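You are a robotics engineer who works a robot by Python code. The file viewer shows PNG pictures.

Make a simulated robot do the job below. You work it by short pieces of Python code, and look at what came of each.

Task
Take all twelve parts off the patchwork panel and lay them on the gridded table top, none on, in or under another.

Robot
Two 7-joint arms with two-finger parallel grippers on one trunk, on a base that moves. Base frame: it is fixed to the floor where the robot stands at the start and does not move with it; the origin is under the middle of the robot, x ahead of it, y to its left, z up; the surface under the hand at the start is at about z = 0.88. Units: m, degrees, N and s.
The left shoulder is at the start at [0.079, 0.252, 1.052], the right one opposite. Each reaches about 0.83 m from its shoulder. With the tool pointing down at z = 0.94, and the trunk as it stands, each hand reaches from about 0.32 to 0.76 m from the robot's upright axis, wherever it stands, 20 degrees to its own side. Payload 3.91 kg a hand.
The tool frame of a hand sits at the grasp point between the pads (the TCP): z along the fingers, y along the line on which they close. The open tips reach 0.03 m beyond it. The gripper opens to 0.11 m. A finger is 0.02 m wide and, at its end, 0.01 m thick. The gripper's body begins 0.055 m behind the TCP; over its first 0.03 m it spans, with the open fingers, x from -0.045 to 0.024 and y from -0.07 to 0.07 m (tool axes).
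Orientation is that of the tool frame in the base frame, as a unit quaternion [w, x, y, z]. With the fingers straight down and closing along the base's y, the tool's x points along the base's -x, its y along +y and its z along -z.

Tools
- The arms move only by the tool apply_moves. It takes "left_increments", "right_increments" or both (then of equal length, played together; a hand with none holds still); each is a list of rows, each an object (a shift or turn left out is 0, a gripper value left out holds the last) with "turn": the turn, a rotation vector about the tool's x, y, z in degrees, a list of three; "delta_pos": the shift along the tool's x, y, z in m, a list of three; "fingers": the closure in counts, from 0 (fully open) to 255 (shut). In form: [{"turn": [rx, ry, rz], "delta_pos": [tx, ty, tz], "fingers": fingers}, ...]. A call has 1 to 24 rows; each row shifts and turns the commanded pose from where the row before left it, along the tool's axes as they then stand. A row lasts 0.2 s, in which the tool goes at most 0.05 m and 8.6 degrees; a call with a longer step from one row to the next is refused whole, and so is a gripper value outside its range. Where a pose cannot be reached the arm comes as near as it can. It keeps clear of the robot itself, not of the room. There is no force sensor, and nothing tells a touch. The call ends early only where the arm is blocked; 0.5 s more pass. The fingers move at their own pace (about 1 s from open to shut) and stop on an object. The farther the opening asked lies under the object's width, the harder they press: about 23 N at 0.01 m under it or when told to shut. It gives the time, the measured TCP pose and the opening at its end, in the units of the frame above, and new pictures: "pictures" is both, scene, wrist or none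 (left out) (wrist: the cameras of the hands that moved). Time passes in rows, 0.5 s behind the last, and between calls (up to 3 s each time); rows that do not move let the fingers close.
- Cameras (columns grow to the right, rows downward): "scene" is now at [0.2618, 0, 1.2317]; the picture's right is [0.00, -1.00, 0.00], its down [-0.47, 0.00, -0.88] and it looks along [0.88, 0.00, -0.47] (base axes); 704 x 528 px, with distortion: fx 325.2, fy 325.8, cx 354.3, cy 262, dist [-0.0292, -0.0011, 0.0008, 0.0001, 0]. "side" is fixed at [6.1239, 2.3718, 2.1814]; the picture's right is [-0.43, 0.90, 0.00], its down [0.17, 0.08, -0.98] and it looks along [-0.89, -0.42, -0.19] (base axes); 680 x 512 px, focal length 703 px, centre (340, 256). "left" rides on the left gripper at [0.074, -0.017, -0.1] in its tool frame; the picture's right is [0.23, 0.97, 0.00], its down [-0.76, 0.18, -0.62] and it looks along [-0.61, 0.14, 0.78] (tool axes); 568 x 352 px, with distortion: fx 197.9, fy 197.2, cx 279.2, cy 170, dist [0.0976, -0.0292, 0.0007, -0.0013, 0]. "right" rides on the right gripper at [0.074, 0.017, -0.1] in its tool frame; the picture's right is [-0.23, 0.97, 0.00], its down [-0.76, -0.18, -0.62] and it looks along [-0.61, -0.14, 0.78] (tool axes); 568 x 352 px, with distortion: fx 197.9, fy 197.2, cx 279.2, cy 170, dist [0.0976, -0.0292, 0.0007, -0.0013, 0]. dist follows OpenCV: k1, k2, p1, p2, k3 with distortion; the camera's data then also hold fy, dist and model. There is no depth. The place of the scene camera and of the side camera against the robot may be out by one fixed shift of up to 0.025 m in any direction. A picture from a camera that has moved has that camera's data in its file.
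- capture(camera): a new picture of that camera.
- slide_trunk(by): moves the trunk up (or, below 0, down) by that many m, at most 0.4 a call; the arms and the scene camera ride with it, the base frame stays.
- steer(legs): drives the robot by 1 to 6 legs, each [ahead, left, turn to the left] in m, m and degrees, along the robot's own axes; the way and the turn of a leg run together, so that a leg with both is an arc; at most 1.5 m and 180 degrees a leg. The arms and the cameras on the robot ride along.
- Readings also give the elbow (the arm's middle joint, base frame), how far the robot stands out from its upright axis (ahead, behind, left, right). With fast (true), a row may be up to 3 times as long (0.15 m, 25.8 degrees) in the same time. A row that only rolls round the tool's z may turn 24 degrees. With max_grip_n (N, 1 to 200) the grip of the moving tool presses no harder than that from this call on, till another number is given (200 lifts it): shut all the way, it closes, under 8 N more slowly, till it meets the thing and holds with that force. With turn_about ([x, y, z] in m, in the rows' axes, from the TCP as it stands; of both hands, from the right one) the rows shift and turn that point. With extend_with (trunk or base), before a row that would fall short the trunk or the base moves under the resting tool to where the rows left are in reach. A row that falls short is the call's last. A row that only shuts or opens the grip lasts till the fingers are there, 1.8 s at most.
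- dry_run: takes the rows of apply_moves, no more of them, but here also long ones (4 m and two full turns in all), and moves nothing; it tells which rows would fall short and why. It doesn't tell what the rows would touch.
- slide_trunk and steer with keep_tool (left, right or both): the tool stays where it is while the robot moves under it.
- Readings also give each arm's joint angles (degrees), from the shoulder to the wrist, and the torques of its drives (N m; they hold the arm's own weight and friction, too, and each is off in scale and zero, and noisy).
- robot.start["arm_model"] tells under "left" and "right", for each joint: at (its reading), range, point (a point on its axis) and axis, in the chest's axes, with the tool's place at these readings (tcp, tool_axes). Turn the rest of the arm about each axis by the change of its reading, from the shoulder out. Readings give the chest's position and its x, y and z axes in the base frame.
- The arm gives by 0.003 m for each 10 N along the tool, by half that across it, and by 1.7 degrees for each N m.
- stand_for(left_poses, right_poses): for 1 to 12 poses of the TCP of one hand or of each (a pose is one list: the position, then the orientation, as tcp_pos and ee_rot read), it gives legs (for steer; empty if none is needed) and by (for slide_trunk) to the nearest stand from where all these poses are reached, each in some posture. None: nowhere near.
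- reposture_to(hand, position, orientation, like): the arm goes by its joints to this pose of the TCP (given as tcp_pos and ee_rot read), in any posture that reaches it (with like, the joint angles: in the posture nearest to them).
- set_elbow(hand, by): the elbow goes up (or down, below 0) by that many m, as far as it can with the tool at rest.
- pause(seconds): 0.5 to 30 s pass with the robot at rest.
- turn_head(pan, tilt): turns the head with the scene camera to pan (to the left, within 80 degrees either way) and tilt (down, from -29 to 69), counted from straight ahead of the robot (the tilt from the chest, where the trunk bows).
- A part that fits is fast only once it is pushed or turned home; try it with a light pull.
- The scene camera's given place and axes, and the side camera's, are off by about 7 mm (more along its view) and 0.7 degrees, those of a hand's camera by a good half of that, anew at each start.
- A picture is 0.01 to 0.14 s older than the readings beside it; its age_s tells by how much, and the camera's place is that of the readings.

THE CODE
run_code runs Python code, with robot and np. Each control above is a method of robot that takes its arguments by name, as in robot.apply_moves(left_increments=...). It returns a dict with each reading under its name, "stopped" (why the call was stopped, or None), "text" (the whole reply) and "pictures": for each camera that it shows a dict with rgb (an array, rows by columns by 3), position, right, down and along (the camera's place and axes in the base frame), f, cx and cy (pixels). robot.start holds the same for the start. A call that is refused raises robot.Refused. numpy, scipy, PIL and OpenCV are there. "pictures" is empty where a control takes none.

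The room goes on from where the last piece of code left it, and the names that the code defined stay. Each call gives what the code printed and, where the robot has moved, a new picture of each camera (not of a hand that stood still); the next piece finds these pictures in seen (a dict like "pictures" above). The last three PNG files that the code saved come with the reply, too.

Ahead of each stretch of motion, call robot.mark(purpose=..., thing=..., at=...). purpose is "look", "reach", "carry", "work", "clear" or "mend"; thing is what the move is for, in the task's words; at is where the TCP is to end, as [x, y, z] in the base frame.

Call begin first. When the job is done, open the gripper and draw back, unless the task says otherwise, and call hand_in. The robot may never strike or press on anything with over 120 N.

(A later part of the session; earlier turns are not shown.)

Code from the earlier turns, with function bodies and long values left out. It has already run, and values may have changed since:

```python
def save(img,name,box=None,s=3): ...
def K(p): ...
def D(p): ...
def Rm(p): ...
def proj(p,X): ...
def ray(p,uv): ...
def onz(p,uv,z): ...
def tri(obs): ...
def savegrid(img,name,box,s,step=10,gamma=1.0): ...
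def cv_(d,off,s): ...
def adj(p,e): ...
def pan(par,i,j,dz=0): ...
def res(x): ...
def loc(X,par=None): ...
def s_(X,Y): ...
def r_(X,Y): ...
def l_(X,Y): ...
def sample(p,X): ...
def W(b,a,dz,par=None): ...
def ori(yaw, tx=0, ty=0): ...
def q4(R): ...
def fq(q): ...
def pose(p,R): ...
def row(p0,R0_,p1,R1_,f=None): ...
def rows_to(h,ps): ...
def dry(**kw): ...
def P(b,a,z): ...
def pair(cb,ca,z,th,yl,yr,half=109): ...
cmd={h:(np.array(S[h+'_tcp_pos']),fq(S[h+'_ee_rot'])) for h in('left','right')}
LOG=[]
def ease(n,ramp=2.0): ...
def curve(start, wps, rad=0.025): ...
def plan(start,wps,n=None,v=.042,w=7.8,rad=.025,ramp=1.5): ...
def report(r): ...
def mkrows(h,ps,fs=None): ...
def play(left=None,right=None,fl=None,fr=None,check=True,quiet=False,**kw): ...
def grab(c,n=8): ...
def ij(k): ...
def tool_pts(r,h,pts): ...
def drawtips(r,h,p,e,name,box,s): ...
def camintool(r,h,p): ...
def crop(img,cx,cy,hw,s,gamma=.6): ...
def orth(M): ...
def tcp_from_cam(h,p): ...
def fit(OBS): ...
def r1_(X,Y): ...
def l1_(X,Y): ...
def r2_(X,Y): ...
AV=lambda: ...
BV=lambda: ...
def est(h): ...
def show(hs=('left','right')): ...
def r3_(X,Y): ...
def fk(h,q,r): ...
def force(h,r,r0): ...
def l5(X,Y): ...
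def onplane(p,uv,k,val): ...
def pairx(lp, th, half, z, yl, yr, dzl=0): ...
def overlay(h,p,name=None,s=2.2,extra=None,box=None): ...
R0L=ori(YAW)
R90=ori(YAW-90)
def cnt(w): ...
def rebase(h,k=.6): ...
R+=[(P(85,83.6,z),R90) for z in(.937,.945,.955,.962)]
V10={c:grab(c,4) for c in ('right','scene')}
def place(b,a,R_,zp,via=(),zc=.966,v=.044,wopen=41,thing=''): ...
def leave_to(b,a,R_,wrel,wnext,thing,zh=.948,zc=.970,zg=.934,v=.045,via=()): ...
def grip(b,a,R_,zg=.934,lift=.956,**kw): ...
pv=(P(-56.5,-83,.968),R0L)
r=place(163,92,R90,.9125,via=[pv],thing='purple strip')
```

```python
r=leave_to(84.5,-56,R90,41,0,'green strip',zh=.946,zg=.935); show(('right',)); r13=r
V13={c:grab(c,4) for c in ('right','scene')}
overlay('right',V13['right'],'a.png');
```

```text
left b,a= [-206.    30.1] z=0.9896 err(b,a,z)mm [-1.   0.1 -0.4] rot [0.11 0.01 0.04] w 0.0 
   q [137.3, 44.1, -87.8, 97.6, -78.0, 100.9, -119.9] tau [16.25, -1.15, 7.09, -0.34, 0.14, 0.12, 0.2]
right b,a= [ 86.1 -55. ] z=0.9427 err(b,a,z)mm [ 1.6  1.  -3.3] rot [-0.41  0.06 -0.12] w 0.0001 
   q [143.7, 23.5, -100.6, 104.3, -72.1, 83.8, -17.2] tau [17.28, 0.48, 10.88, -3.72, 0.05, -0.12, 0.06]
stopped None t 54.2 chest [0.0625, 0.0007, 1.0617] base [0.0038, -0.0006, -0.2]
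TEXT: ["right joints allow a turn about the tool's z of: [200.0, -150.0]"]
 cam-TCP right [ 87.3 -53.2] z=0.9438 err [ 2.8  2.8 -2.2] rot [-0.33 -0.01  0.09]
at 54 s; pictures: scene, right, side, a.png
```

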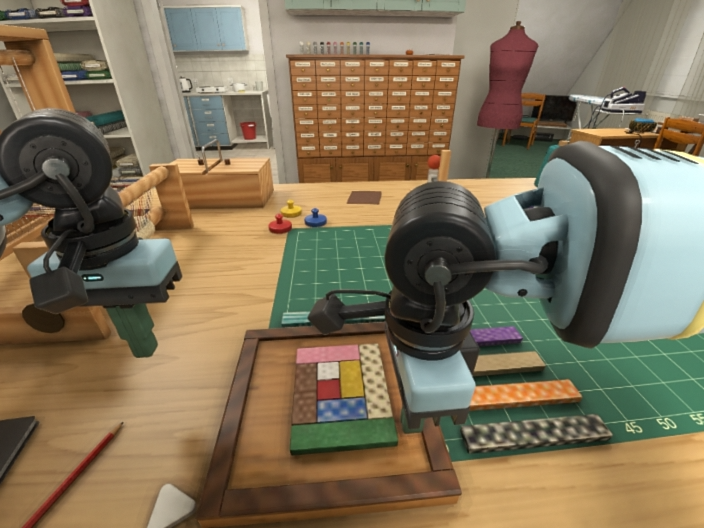

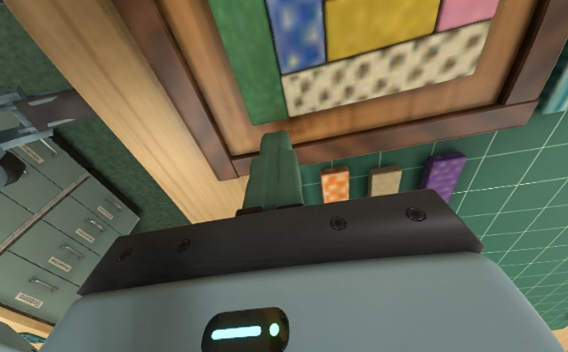

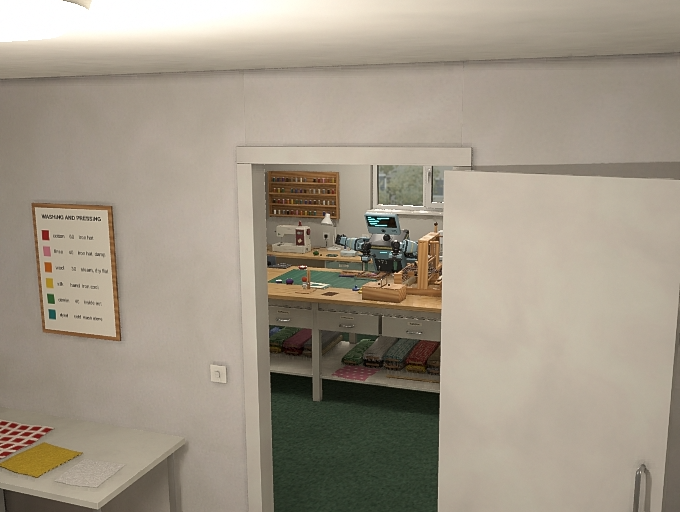

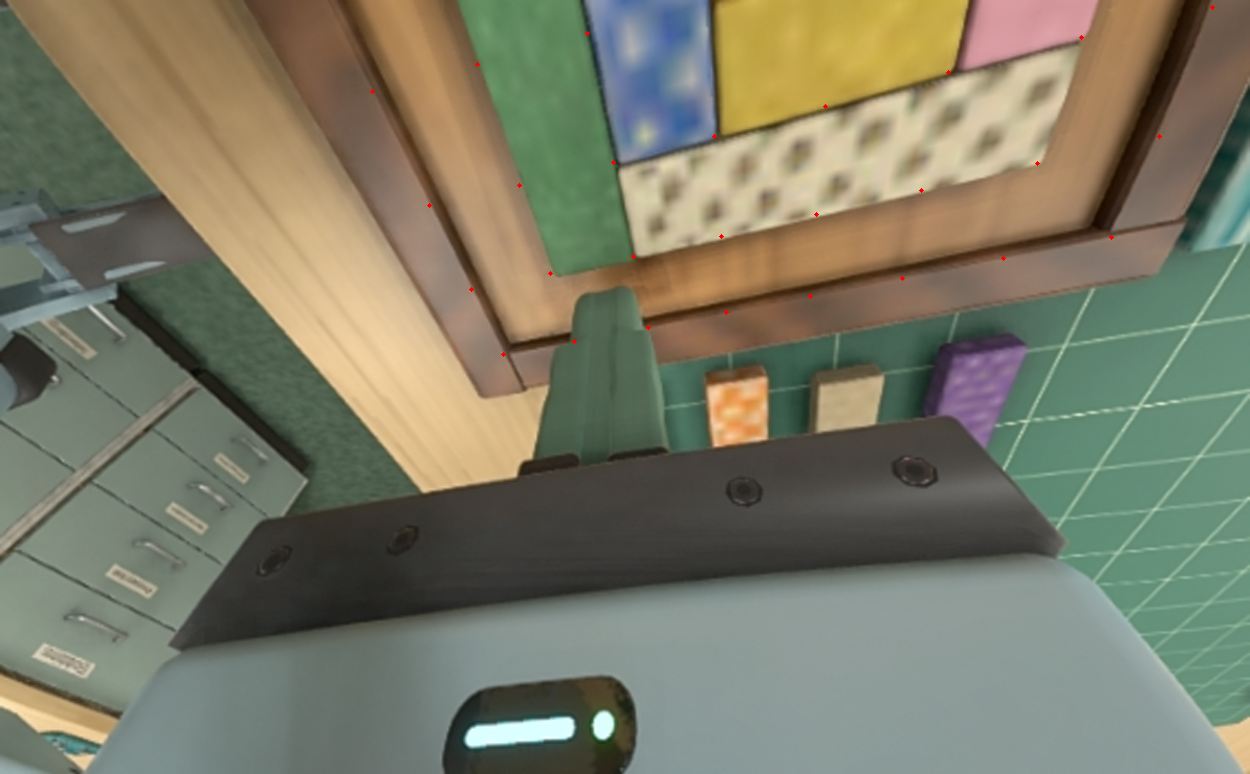

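```python
def rebase(h,k=.7,r=None):
    t,Rt=est(h); r=r or LOG[-1][0]; t=(t+np.array(r[h+'_tcp_pos']))/2; cmd[h]=(cmd[h][0]+k*(t-cmd[h][0]),cmd[h][1])
rebase('right',.75)
robot.mark(purpose="work",thing="green strip and cream strip",at=[float(v) for v in P(57,-26,.935)])
z=.935
R=[(P(85,-56.5,.938),R90)]+[(P(b,a,z),R90) for b,a in[(83,-57),(77,-57),(68,-57),(59,-57),(53.5,-57),(52,-57),(55,-56),(57,-51),(57,-43),(57,-35),(57,-28.5),(57,-26)]]
r=play(right=R); show(('right',)); print(force('right',r,r13)[0])
robot.mark(purpose="reach",thing="green strip",at=[float(v) for v in P(-57,-56,.934)])
T=plan(cmd['right'],[(P(57,-28.5,.962),R90),(P(-57,-56,.962),R90),(P(-57,-56,.948),R90)],n=8,rad=.018,ramp=1.2)
r=play(right=T,fr={2:cnt(42)}); show(('right',))
V14={c:grab(c,4) for c in ('right','scene')}
overlay('right',V14['right'],'a.png');
```

```text
left b,a= [-206.2   30. ] z=0.9897 err(b,a,z)mm [-1.2  0.  -0.3] rot [0.11 0.01 0.04] w 0.0 
   q [137.3, 44.1, -87.8, 97.6, -78.0, 100.9, -119.9] tau [15.88, -1.11, 7.39, -0.19, 0.1, 0.11, 0.14]
right b,a= [ 56. -29.] z=0.9351 err(b,a,z)mm [-1.  -3.   0.1] rot [-0.32 -0.01  0.04] w 0.0001 
   q [141.2, 17.1, -100.1, 95.5, -73.0, 84.3, -19.2] tau [17.04, 1.52, 11.36, -3.22, -0.02, 0.08, -0.02]
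stopped None t 57.1 chest [0.0624, 0.0009, 1.0618] base [0.0038, -0.0006, -0.2]
TEXT: ["right joints allow a turn about the tool's z of: [210.0, -150.0]"]
 cam-TCP right [ 55.4 -27.7] z=0.9358 err [-1.6 -1.7  0.8] rot [-0.29  0.04  0.03]
[-0.9  0.2 -0.8]
left b,a= [-205.8   30. ] z=0.9898 err(b,a,z)mm [-0.8 -0.  -0.2] rot [0.11 0.01 0.04] w 0.0 
   q [137.5, 44.1, -87.7, 97.6, -78.0, 101.0, -119.9] tau [15.59, -0.69, 7.07, -0.13, 0.12, 0.13, 0.19]
right b,a= [-56.  -58.6] z=0.9495 err(b,a,z)mm [ 1.  -2.6  1.5] rot [-0.32 -0.01  0.04] w 0.0418 
   q [143.2, 0.4, -98.0, 86.7, -69.3, 84.1, -11.4] tau [16.43, 2.56, 10.95, -4.95, -0.03, -0.08, 0.02]
stopped None t 59.2 chest [0.0609, -0.0005, 1.0613] base [0.0038, -0.0006, -0.2]
TEXT: ["right joints allow a turn about the tool's z of: [200.0, -160.0]"]
 cam-TCP right [-55.7 -56.2] z=0.9498 err [ 1.3 -0.2  1.8] rot [-0.31  0.05  0.09]
at 59 s; pictures: scene, right, side, a.png
```

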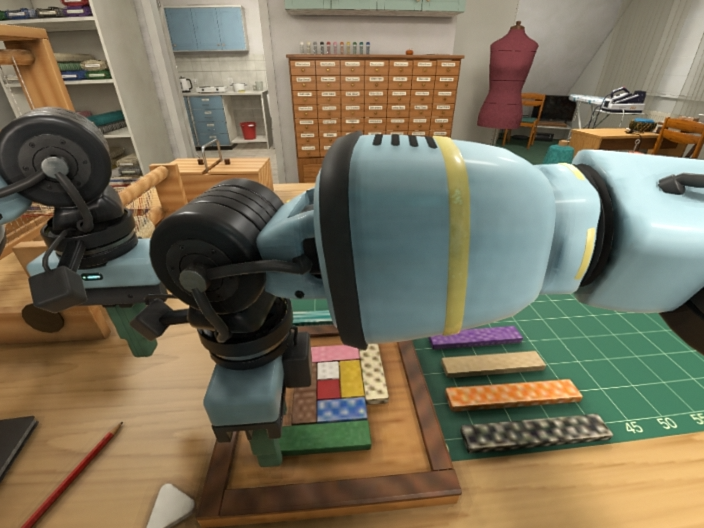

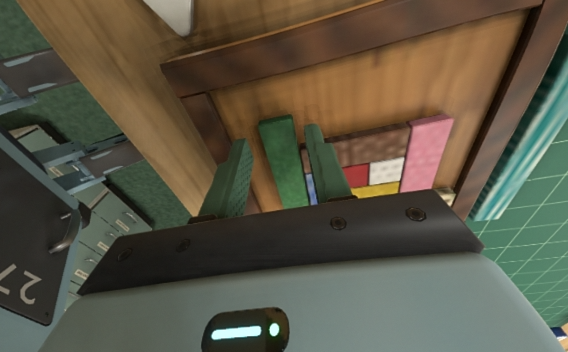

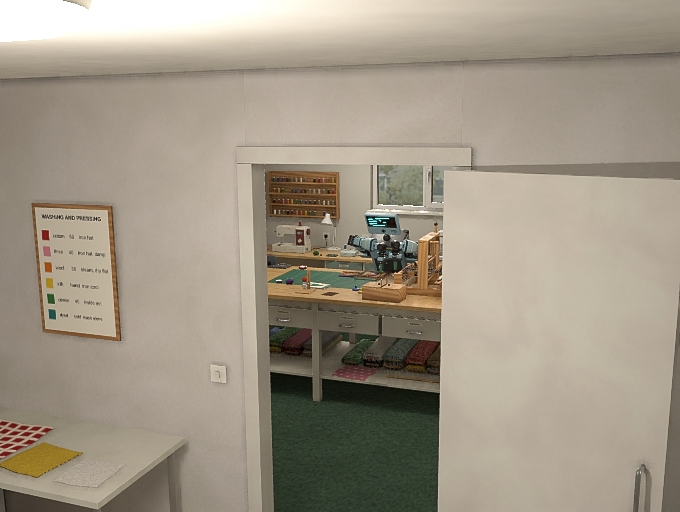

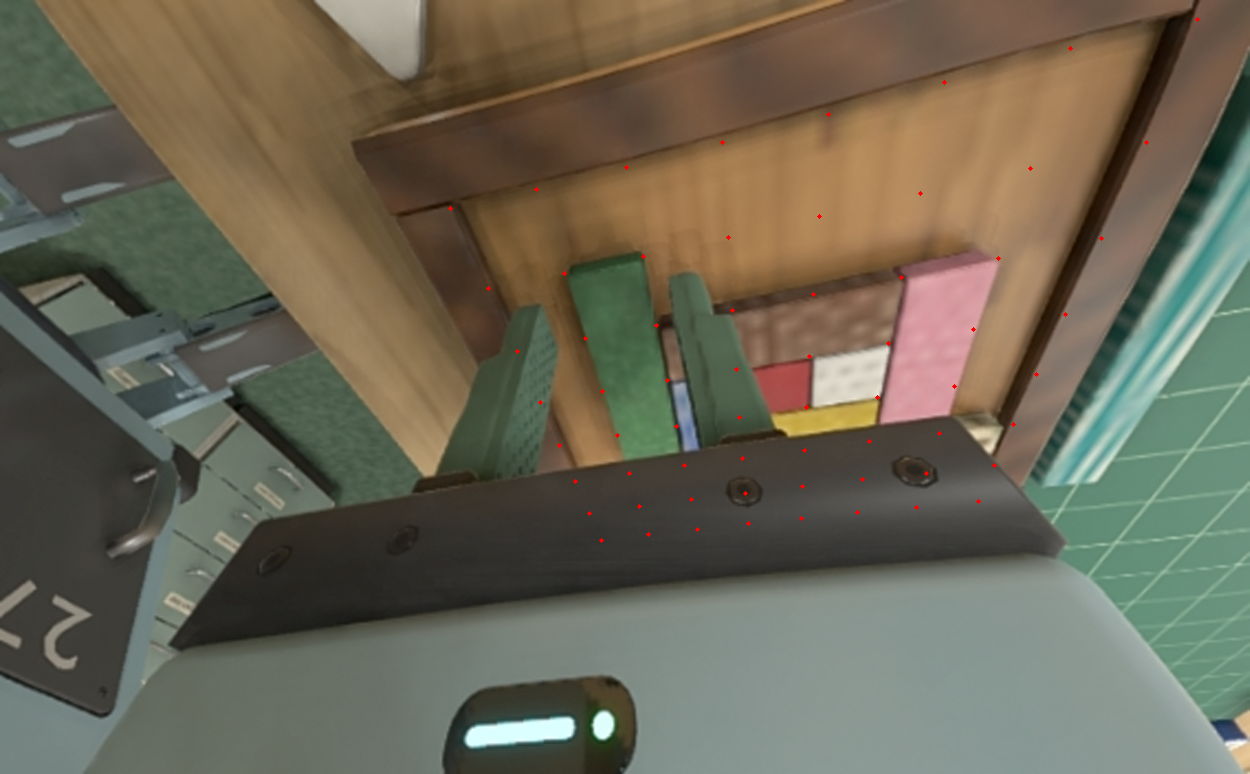

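```python
rebase('right',.6)
r=grip(-57,-55.5,R90)
assert .024<r['right_width']<.030
r=place(172,140,R0L,.9125,via=[(P(-57,-55.5,.966),R90)],thing='green strip')
assert .024<r['right_width']<.030
r=leave_to(56,84,R0L,42,42,'cream strip'); show(('right',))
V15={c:grab(c,4) for c in ('right','scene')}
overlay('right',V15['right'],'a.png');
```

```text
lifted at [-56.9 -57. ] 0.9545 w 0.0269 None
placed at [168.9 139.6] 0.9136 cmd z 0.9125 w 0.0269 None
left b,a= [-205.7   30.2] z=0.9896 err(b,a,z)mm [-0.7  0.2 -0.4] rot [0.11 0.01 0.04] w 0.0 
   q [137.4, 44.1, -87.7, 97.6, -78.0, 101.0, -119.9] tau [15.91, -0.97, 7.02, -0.03, 0.13, 0.12, 0.2]
right b,a= [54.9 81.6] z=0.9486 err(b,a,z)mm [-1.1 -2.4  0.6] rot [-0.01  0.11 -0.18] w 0.0419 
   q [134.4, 6.3, -93.6, 62.3, -78.8, 93.3, -129.1] tau [19.9, 1.49, 10.06, -2.1, 0.13, -0.1, 0.06]
stopped None t 67.6 chest [0.061, -0.0006, 1.0616] base [0.0038, -0.0006, -0.2]
TEXT: ["right joints allow a turn about the tool's z of: [310.0, -40.0]"]
 cam-TCP right [55.9 83.3] z=0.9489 err [-0.1 -0.7  0.9] rot [ 0.06 -0.02 -0.13]
at 68 s; pictures: scene, right, side, a.png
```

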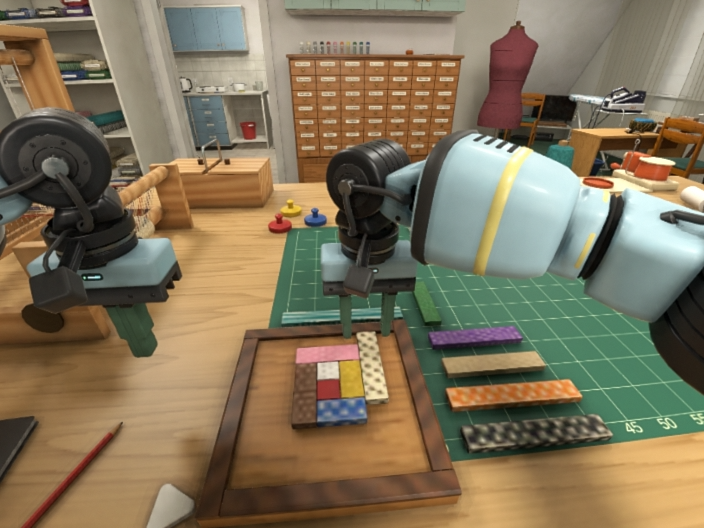

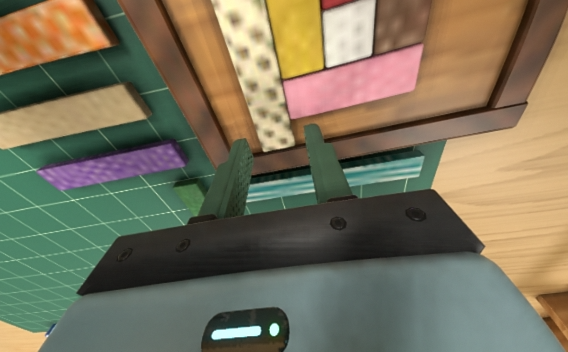

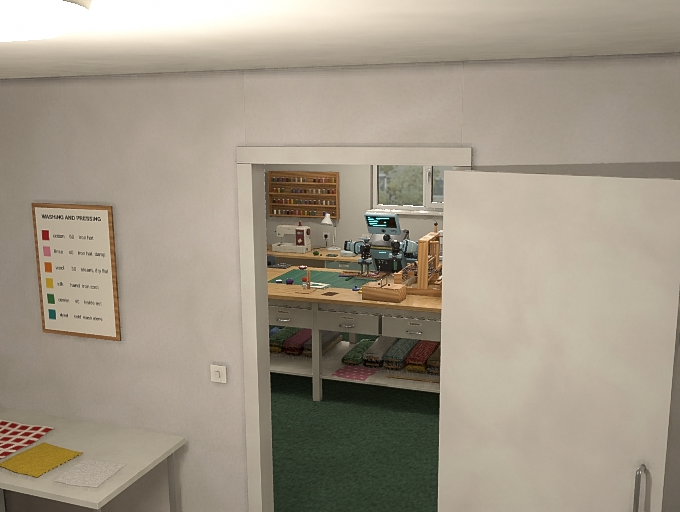

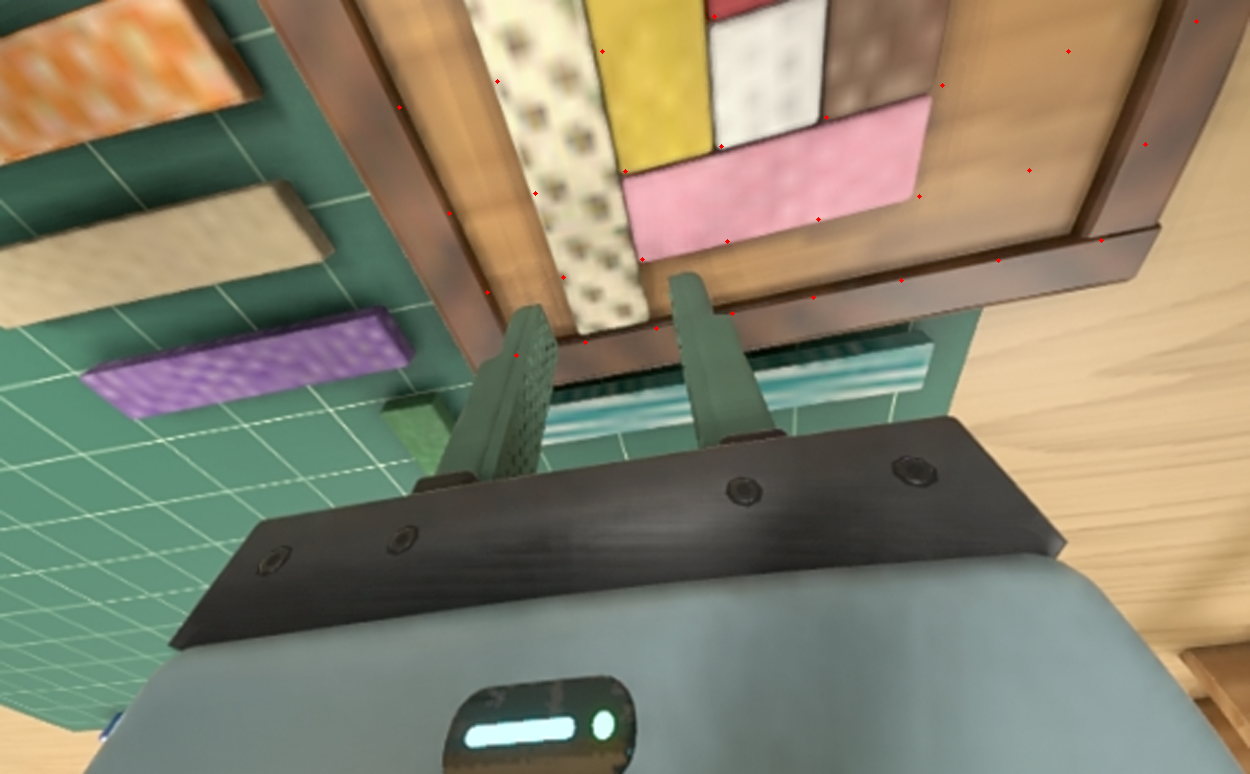

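```python
rebase('right',.6)
r=grip(56,84,R0L)
assert .024<r['right_width']<.030
r=place(352,115,R0L,.9125,via=[(P(56,84,.966),R0L)],thing='cream strip')
assert .024<r['right_width']<.030
r=leave_to(0,56,R0L,42,98,'pink strip'); show(('right',))
V16={c:grab(c,4) for c in ('right','scene')}
overlay('right',V16['right'],'a.png');
print(dry(right=[(P(0,56,.966),R0L),(P(228,178,.966),R90),(P(228,178,.912),R90),(P(278,163,.966),R90),(P(278,163,.912),R90),(P(392,-55,.966),R0L),(P(392,-55,.912),R0L),(P(392,-8,.966),R0L),(P(392,-8,.912),R0L)]))
```

```text
lifted at [55.1 84.5] 0.9556 w 0.0269 None
placed at [349.3 116.7] 0.9137 cmd z 0.9125 w 0.0269 None
left b,a= [-205.7   30.3] z=0.9897 err(b,a,z)mm [-0.7  0.3 -0.3] rot [0.11 0.01 0.04] w 0.0 
   q [137.4, 44.1, -87.7, 97.6, -78.0, 100.9, -119.9] tau [15.57, -0.8, 6.99, -0.27, 0.09, 0.09, 0.2]
right b,a= [-0.6 56. ] z=0.9435 err(b,a,z)mm [-0.6 -0.  -4.5] rot [ 0.    0.   -0.18] w 0.0975 
   q [134.2, 1.1, -93.0, 64.1, -78.7, 92.4, -122.1] tau [19.74, 1.93, 10.31, -2.15, 0.05, -0.1, 0.03]
stopped None t 75.9 chest [0.0632, -0.0008, 1.062] base [0.0038, -0.0007, -0.2]
TEXT: ["right joints allow a turn about the tool's z of: [310.0, -50.0]"]
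 cam-TCP right [-0.5 57.4] z=0.9439 err [-0.5  1.4 -4.1] rot [ 0.1  -0.08 -0.07]
right hand would fall short: row 2 (row 2: the arm is stretched; short by 0.007 m and 2.0 degrees; another posture of the arm reaches the last pose; with extend_with the robot looks for a place from which the rows are in reach)
at 76 s; pictures: scene, right, side, a.png
```

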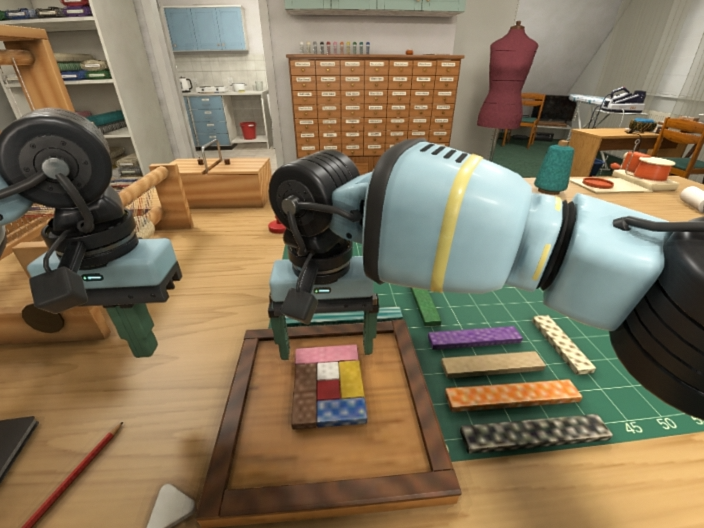

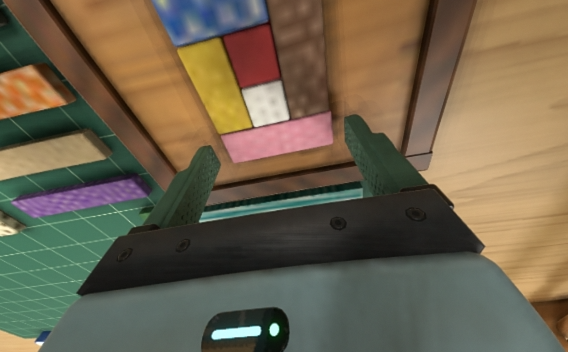

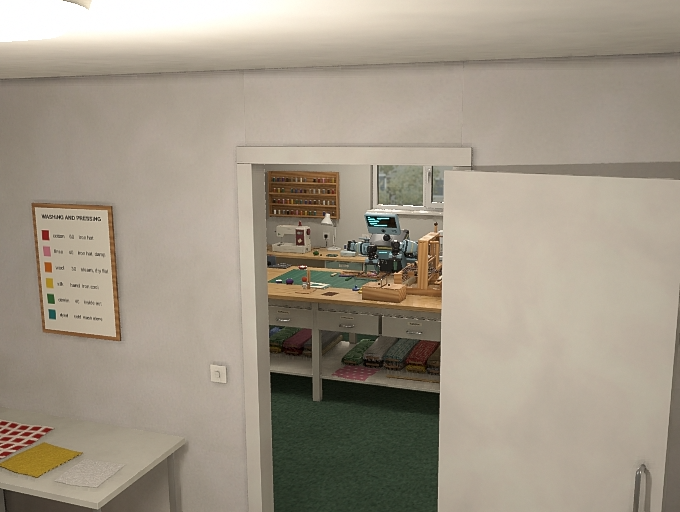

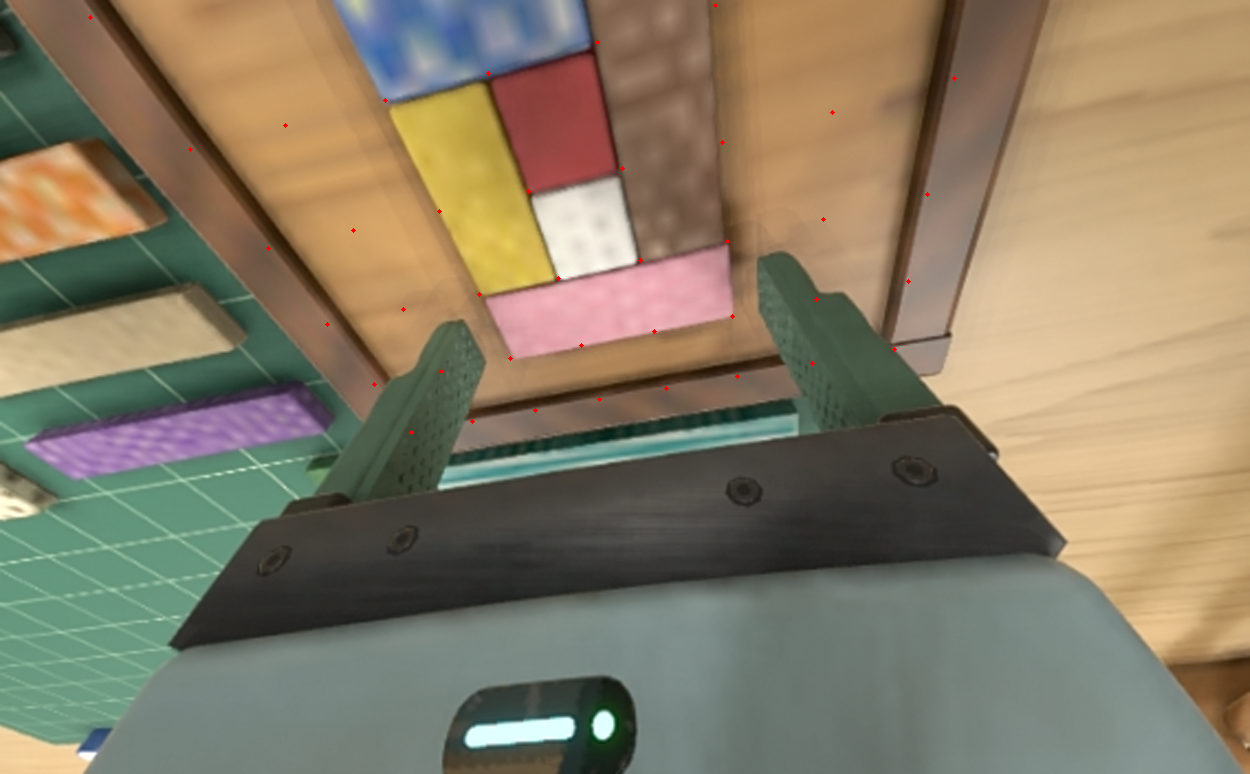

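```python
rebase('right',.85)
r=grip(-.5,56.5,R0L)
assert .080<r['right_width']<.086
r=place(400,70,R90,.9125,via=[(P(0,56.5,.966),R0L)],thing='pink strip')
assert .080<r['right_width']<.086
r=leave_to(-28.5,0,R90,98,98,'brown strip',zh=.950); show(('right',))
V17={c:grab(c,4) for c in ('right','scene')}
overlay('right',V17['right'],'a.png');
```

```text
lifted at [-0.1 56.5] 0.9596 w 0.0826 None
placed at [399.7  70.5] 0.9156 cmd z 0.9125 w 0.0826 None
left b,a= [-205.9   30.1] z=0.9897 err(b,a,z)mm [-0.9  0.1 -0.3] rot [0.11 0.01 0.04] w 0.0 
   q [137.6, 44.1, -87.6, 97.6, -77.9, 101.1, -119.9] tau [15.58, -0.68, 6.79, -0.2, 0.1, 0.08, 0.19]
right b,a= [-25.6  -4. ] z=0.9560 err(b,a,z)mm [ 2.9 -4.   6. ] rot [ 0.08 -0.08  0.12] w 0.098 
   q [140.7, 2.4, -97.1, 77.8, -71.4, 87.8, -21.4] tau [17.56, 1.61, 10.29, -3.65, 0.01, -0.11, 0.08]
stopped None t 85.5 chest [0.0621, -0.001, 1.0598] base [0.0038, -0.0007, -0.2]
TEXT: ["right joints allow a turn about the tool's z of: [210.0, -150.0]"]
 cam-TCP right [-25.7  -1.4] z=0.9565 err [ 2.8 -1.4  6.5] rot [-0.11 -0.08  0.33]
at 86 s; pictures: scene, right, side, a.png
```

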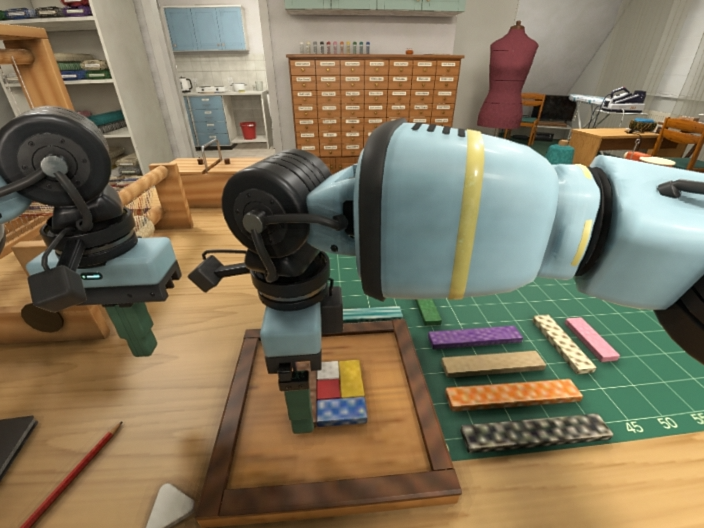

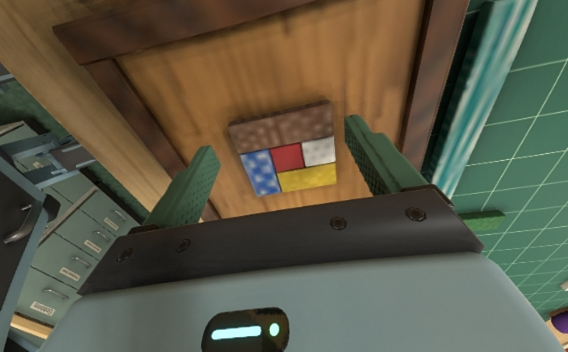

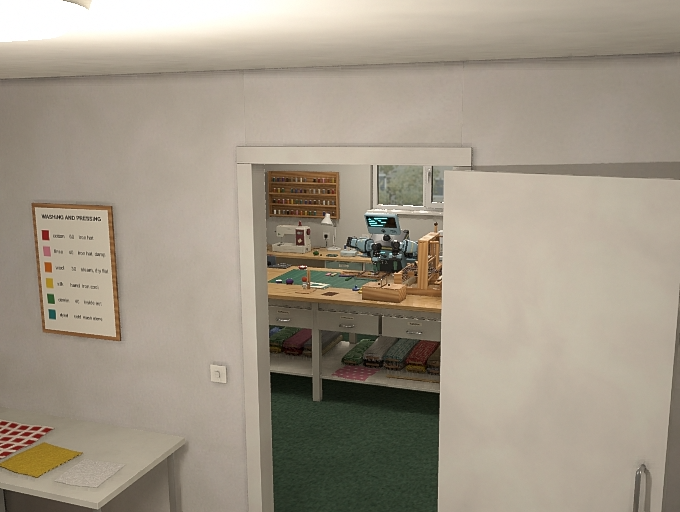

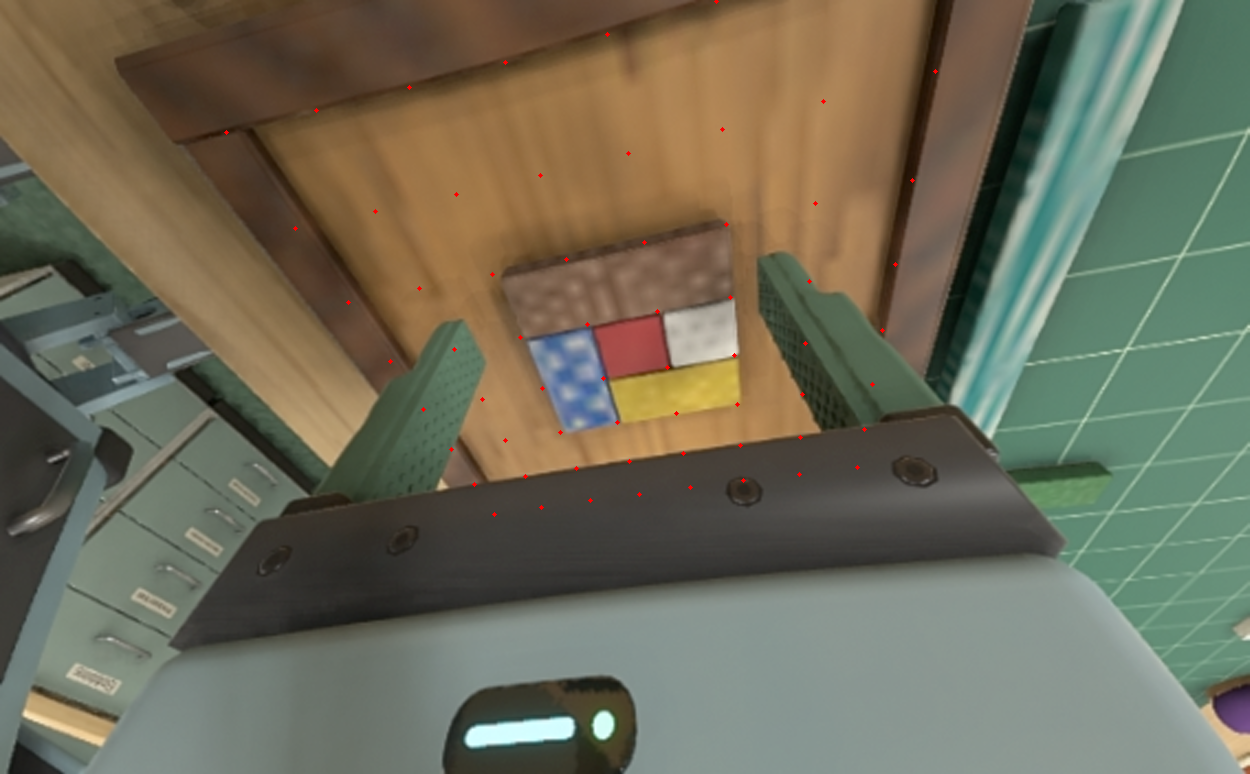

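```python
rebase('right',.65)
r=grip(-29,0.5,R90)
assert .080<r['right_width']<.086
r=place(395,-53,R0L,.9125,via=[(P(-29,0,.966),R90)],thing='brown strip')
assert .080<r['right_width']<.086
r=leave_to(14,-28.5,R0L,97,71,'blue piece',zh=.948); show(('right',))
V18={c:grab(c,4) for c in ('right','scene')}
overlay('right',V18['right'],'a.png');
print(dry(right=[(P(14,-28,.966),R0L),(P(228,162,.964),R90),(P(228,162,.912),R90),(P(285,150,.966),R0L),(P(285,150,.912),R0L)]))
```

```text
lifted at [-29.8   0.3] 0.9554 w 0.0827 None
placed at [391.9 -51.5] 0.9134 cmd z 0.9125 w 0.0827 None
left b,a= [-205.9   30. ] z=0.9896 err(b,a,z)mm [-0.9 -0.  -0.4] rot [0.11 0.01 0.04] w 0.0 
   q [137.2, 44.1, -87.9, 97.7, -78.1, 100.7, -119.9] tau [16.11, -0.88, 7.09, -0.25, 0.16, 0.13, 0.16]
right b,a= [ 14.1 -30.9] z=0.9473 err(b,a,z)mm [ 0.1 -2.4 -0.7] rot [-0.24  0.22  0.04] w 0.0715 
   q [136.8, 11.0, -92.8, 90.6, -76.1, 90.0, -106.0] tau [17.76, 1.62, 11.89, -3.59, 0.05, -0.04, -0.03]
stopped None t 94.8 chest [0.0617, 0.0004, 1.0637] base [0.0038, -0.0007, -0.2]
TEXT: ["right joints allow a turn about the tool's z of: [300.0, -60.0]"]
 cam-TCP right [ 13.9 -29.5] z=0.9482 err [-0.1 -1.   0.2] rot [-0.29  0.23  0.11]
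every row is in reach
at 95 s; pictures: scene, right, side, a.png
```

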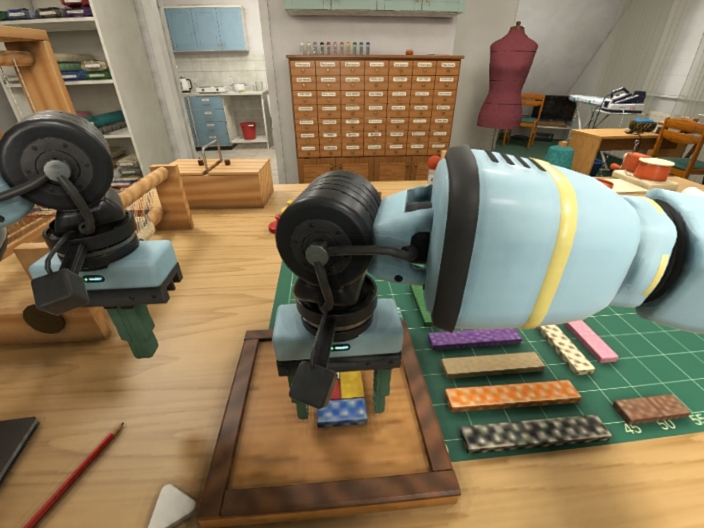

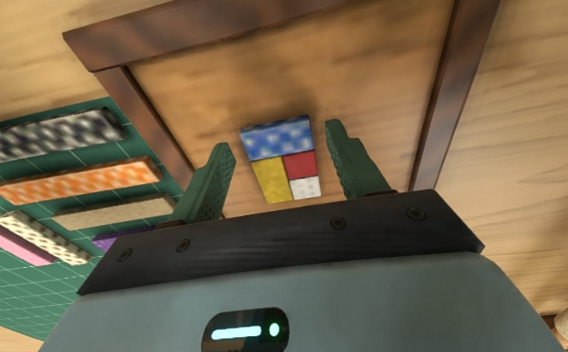

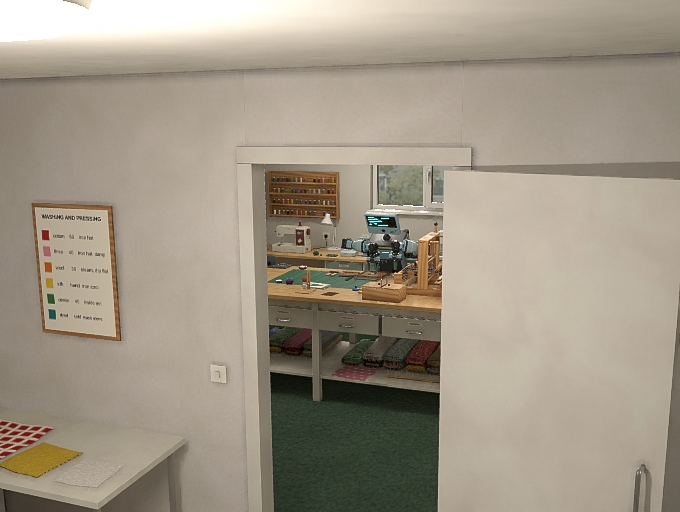

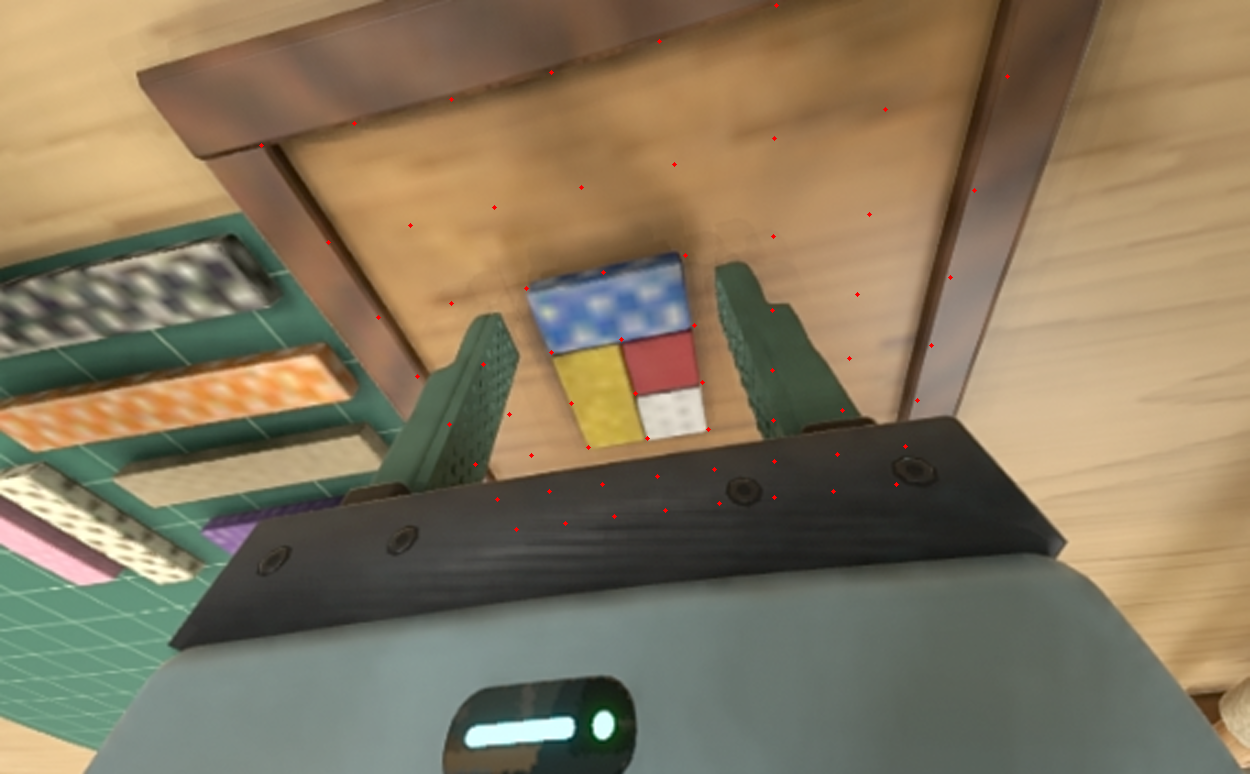

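```python
rebase('right',.4)
r=grip(14,-28.5,R0L)
assert .052<r['right_width']<.058
r=place(224,162,R90,.9125,via=[(P(14,-28.5,.964),R0L)],zc=.964,thing='blue piece')
assert .052<r['right_width']<.058
r=leave_to(28.5,14,R90,69,69,'yellow piece',zh=.948,zc=.966); show(('right',))
V19={c:grab(c,4) for c in ('right','scene')}
overlay('right',V19['right'],'a.png');
```

```text
lifted at [ 12.6 -28. ] 0.956 w 0.0547 None
placed at [221.2 163.9] 0.9134 cmd z 0.9125 w 0.0547 None
left b,a= [-205.9   30.3] z=0.9897 err(b,a,z)mm [-0.9  0.3 -0.3] rot [0.11 0.01 0.04] w 0.0 
   q [137.6, 44.1, -87.7, 97.6, -77.9, 101.0, -119.9] tau [15.12, -0.97, 7.01, -0.22, 0.13, 0.13, 0.19]
right b,a= [25.3 16.3] z=0.9436 err(b,a,z)mm [-3.2  2.3 -4.4] rot [0.08 0.08 0.04] w 0.069 
   q [139.9, 9.1, -99.2, 80.4, -72.4, 86.6, -26.0] tau [18.54, 1.97, 11.43, -4.09, 0.14, -0.05, 0.0]
stopped None t 103.5 chest [0.0632, 0.0008, 1.0603] base [0.0038, -0.0006, -0.2]
TEXT: ["right joints allow a turn about the tool's z of: [220.0, -140.0]"]
 cam-TCP right [26.1 17.8] z=0.9439 err [-2.4  3.8 -4.1] rot [ 0.11 -0.11  0.18]
at 104 s; pictures: scene, right, side, a.png
```

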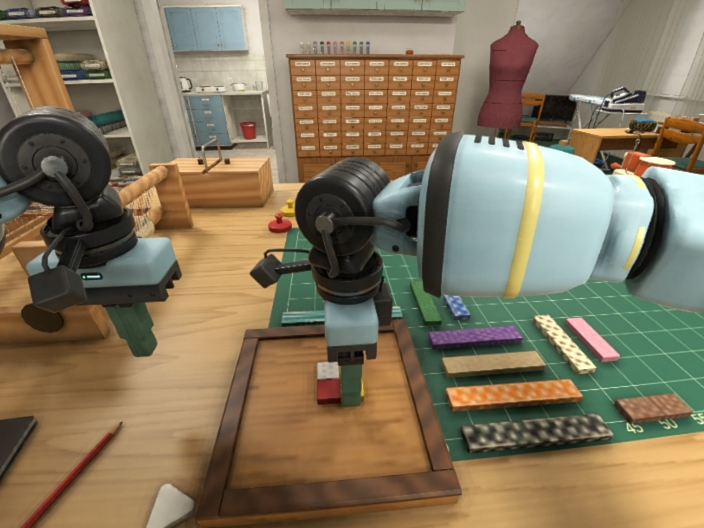

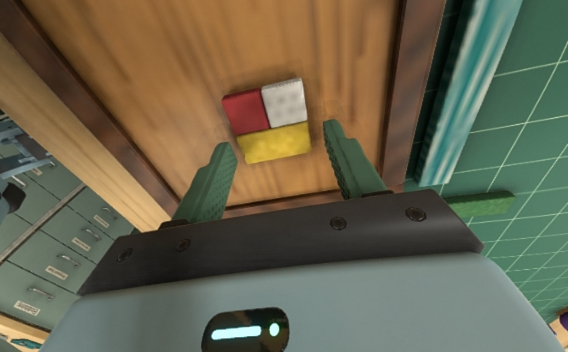

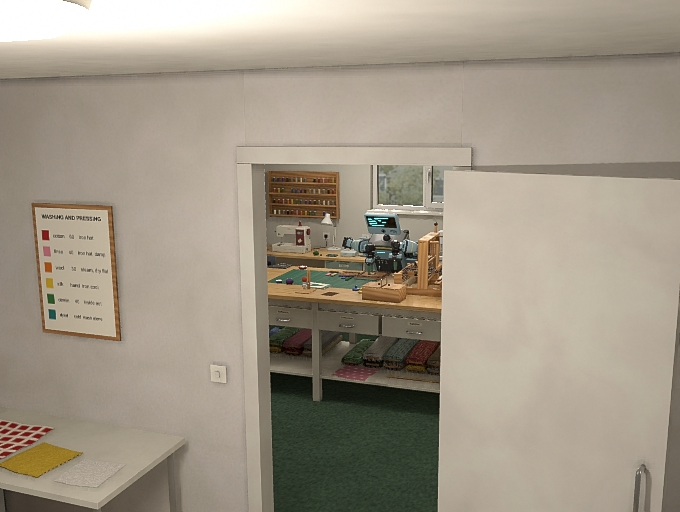

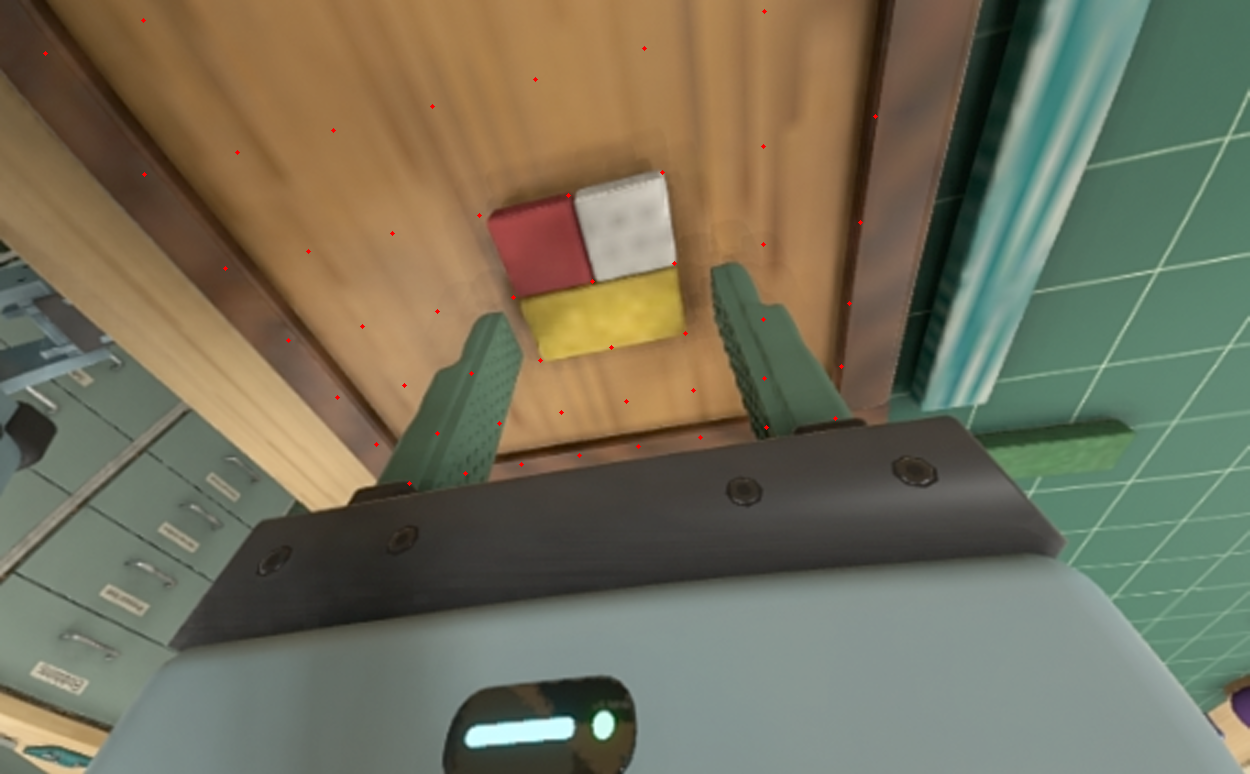

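```python
rebase('right',.35)
r=grip(29.8,14.5,R90)
assert .052<r['right_width']<.058
r=place(298,156,R0L,.9125,via=[(P(29.8,14.5,.964),R90)],zc=.964,thing='yellow piece')
assert .052<r['right_width']<.058
r=leave_to(0,29,R0L,69,44,'white square',zh=.949,zc=.966); show(('right',))
V20={c:grab(c,4) for c in ('right','scene')}
overlay('right',V20['right'],'a.png');
```

```text
lifted at [29.  14.9] 0.9572 w 0.0546 None
placed at [296.6 157.3] 0.9136 cmd z 0.9125 w 0.0546 None
left b,a= [-205.9   30.1] z=0.9897 err(b,a,z)mm [-0.9  0.1 -0.3] rot [0.11 0.01 0.04] w 0.0 
   q [137.5, 44.1, -87.8, 97.6, -78.0, 100.9, -119.9] tau [15.76, -0.75, 7.23, -0.12, 0.15, 0.11, 0.17]
right b,a= [ 1.4 28.5] z=0.9495 err(b,a,z)mm [ 1.4 -0.5  0.5] rot [-0.22 -0.12  0.16] w 0.0446 
   q [135.7, 4.1, -92.9, 72.6, -77.5, 92.0, -116.9] tau [18.59, 1.6, 10.84, -2.64, 0.15, -0.1, 0.07]
stopped None t 112.8 chest [0.062, -0.0001, 1.0617] base [0.0038, -0.0007, -0.2]
TEXT: ["right joints allow a turn about the tool's z of: [310.0, -50.0]"]
 cam-TCP right [ 1.1 30.5] z=0.9502 err [1.1 1.5 1.2] rot [-0.05 -0.16  0.16]
at 113 s; pictures: scene, right, side, a.png
```

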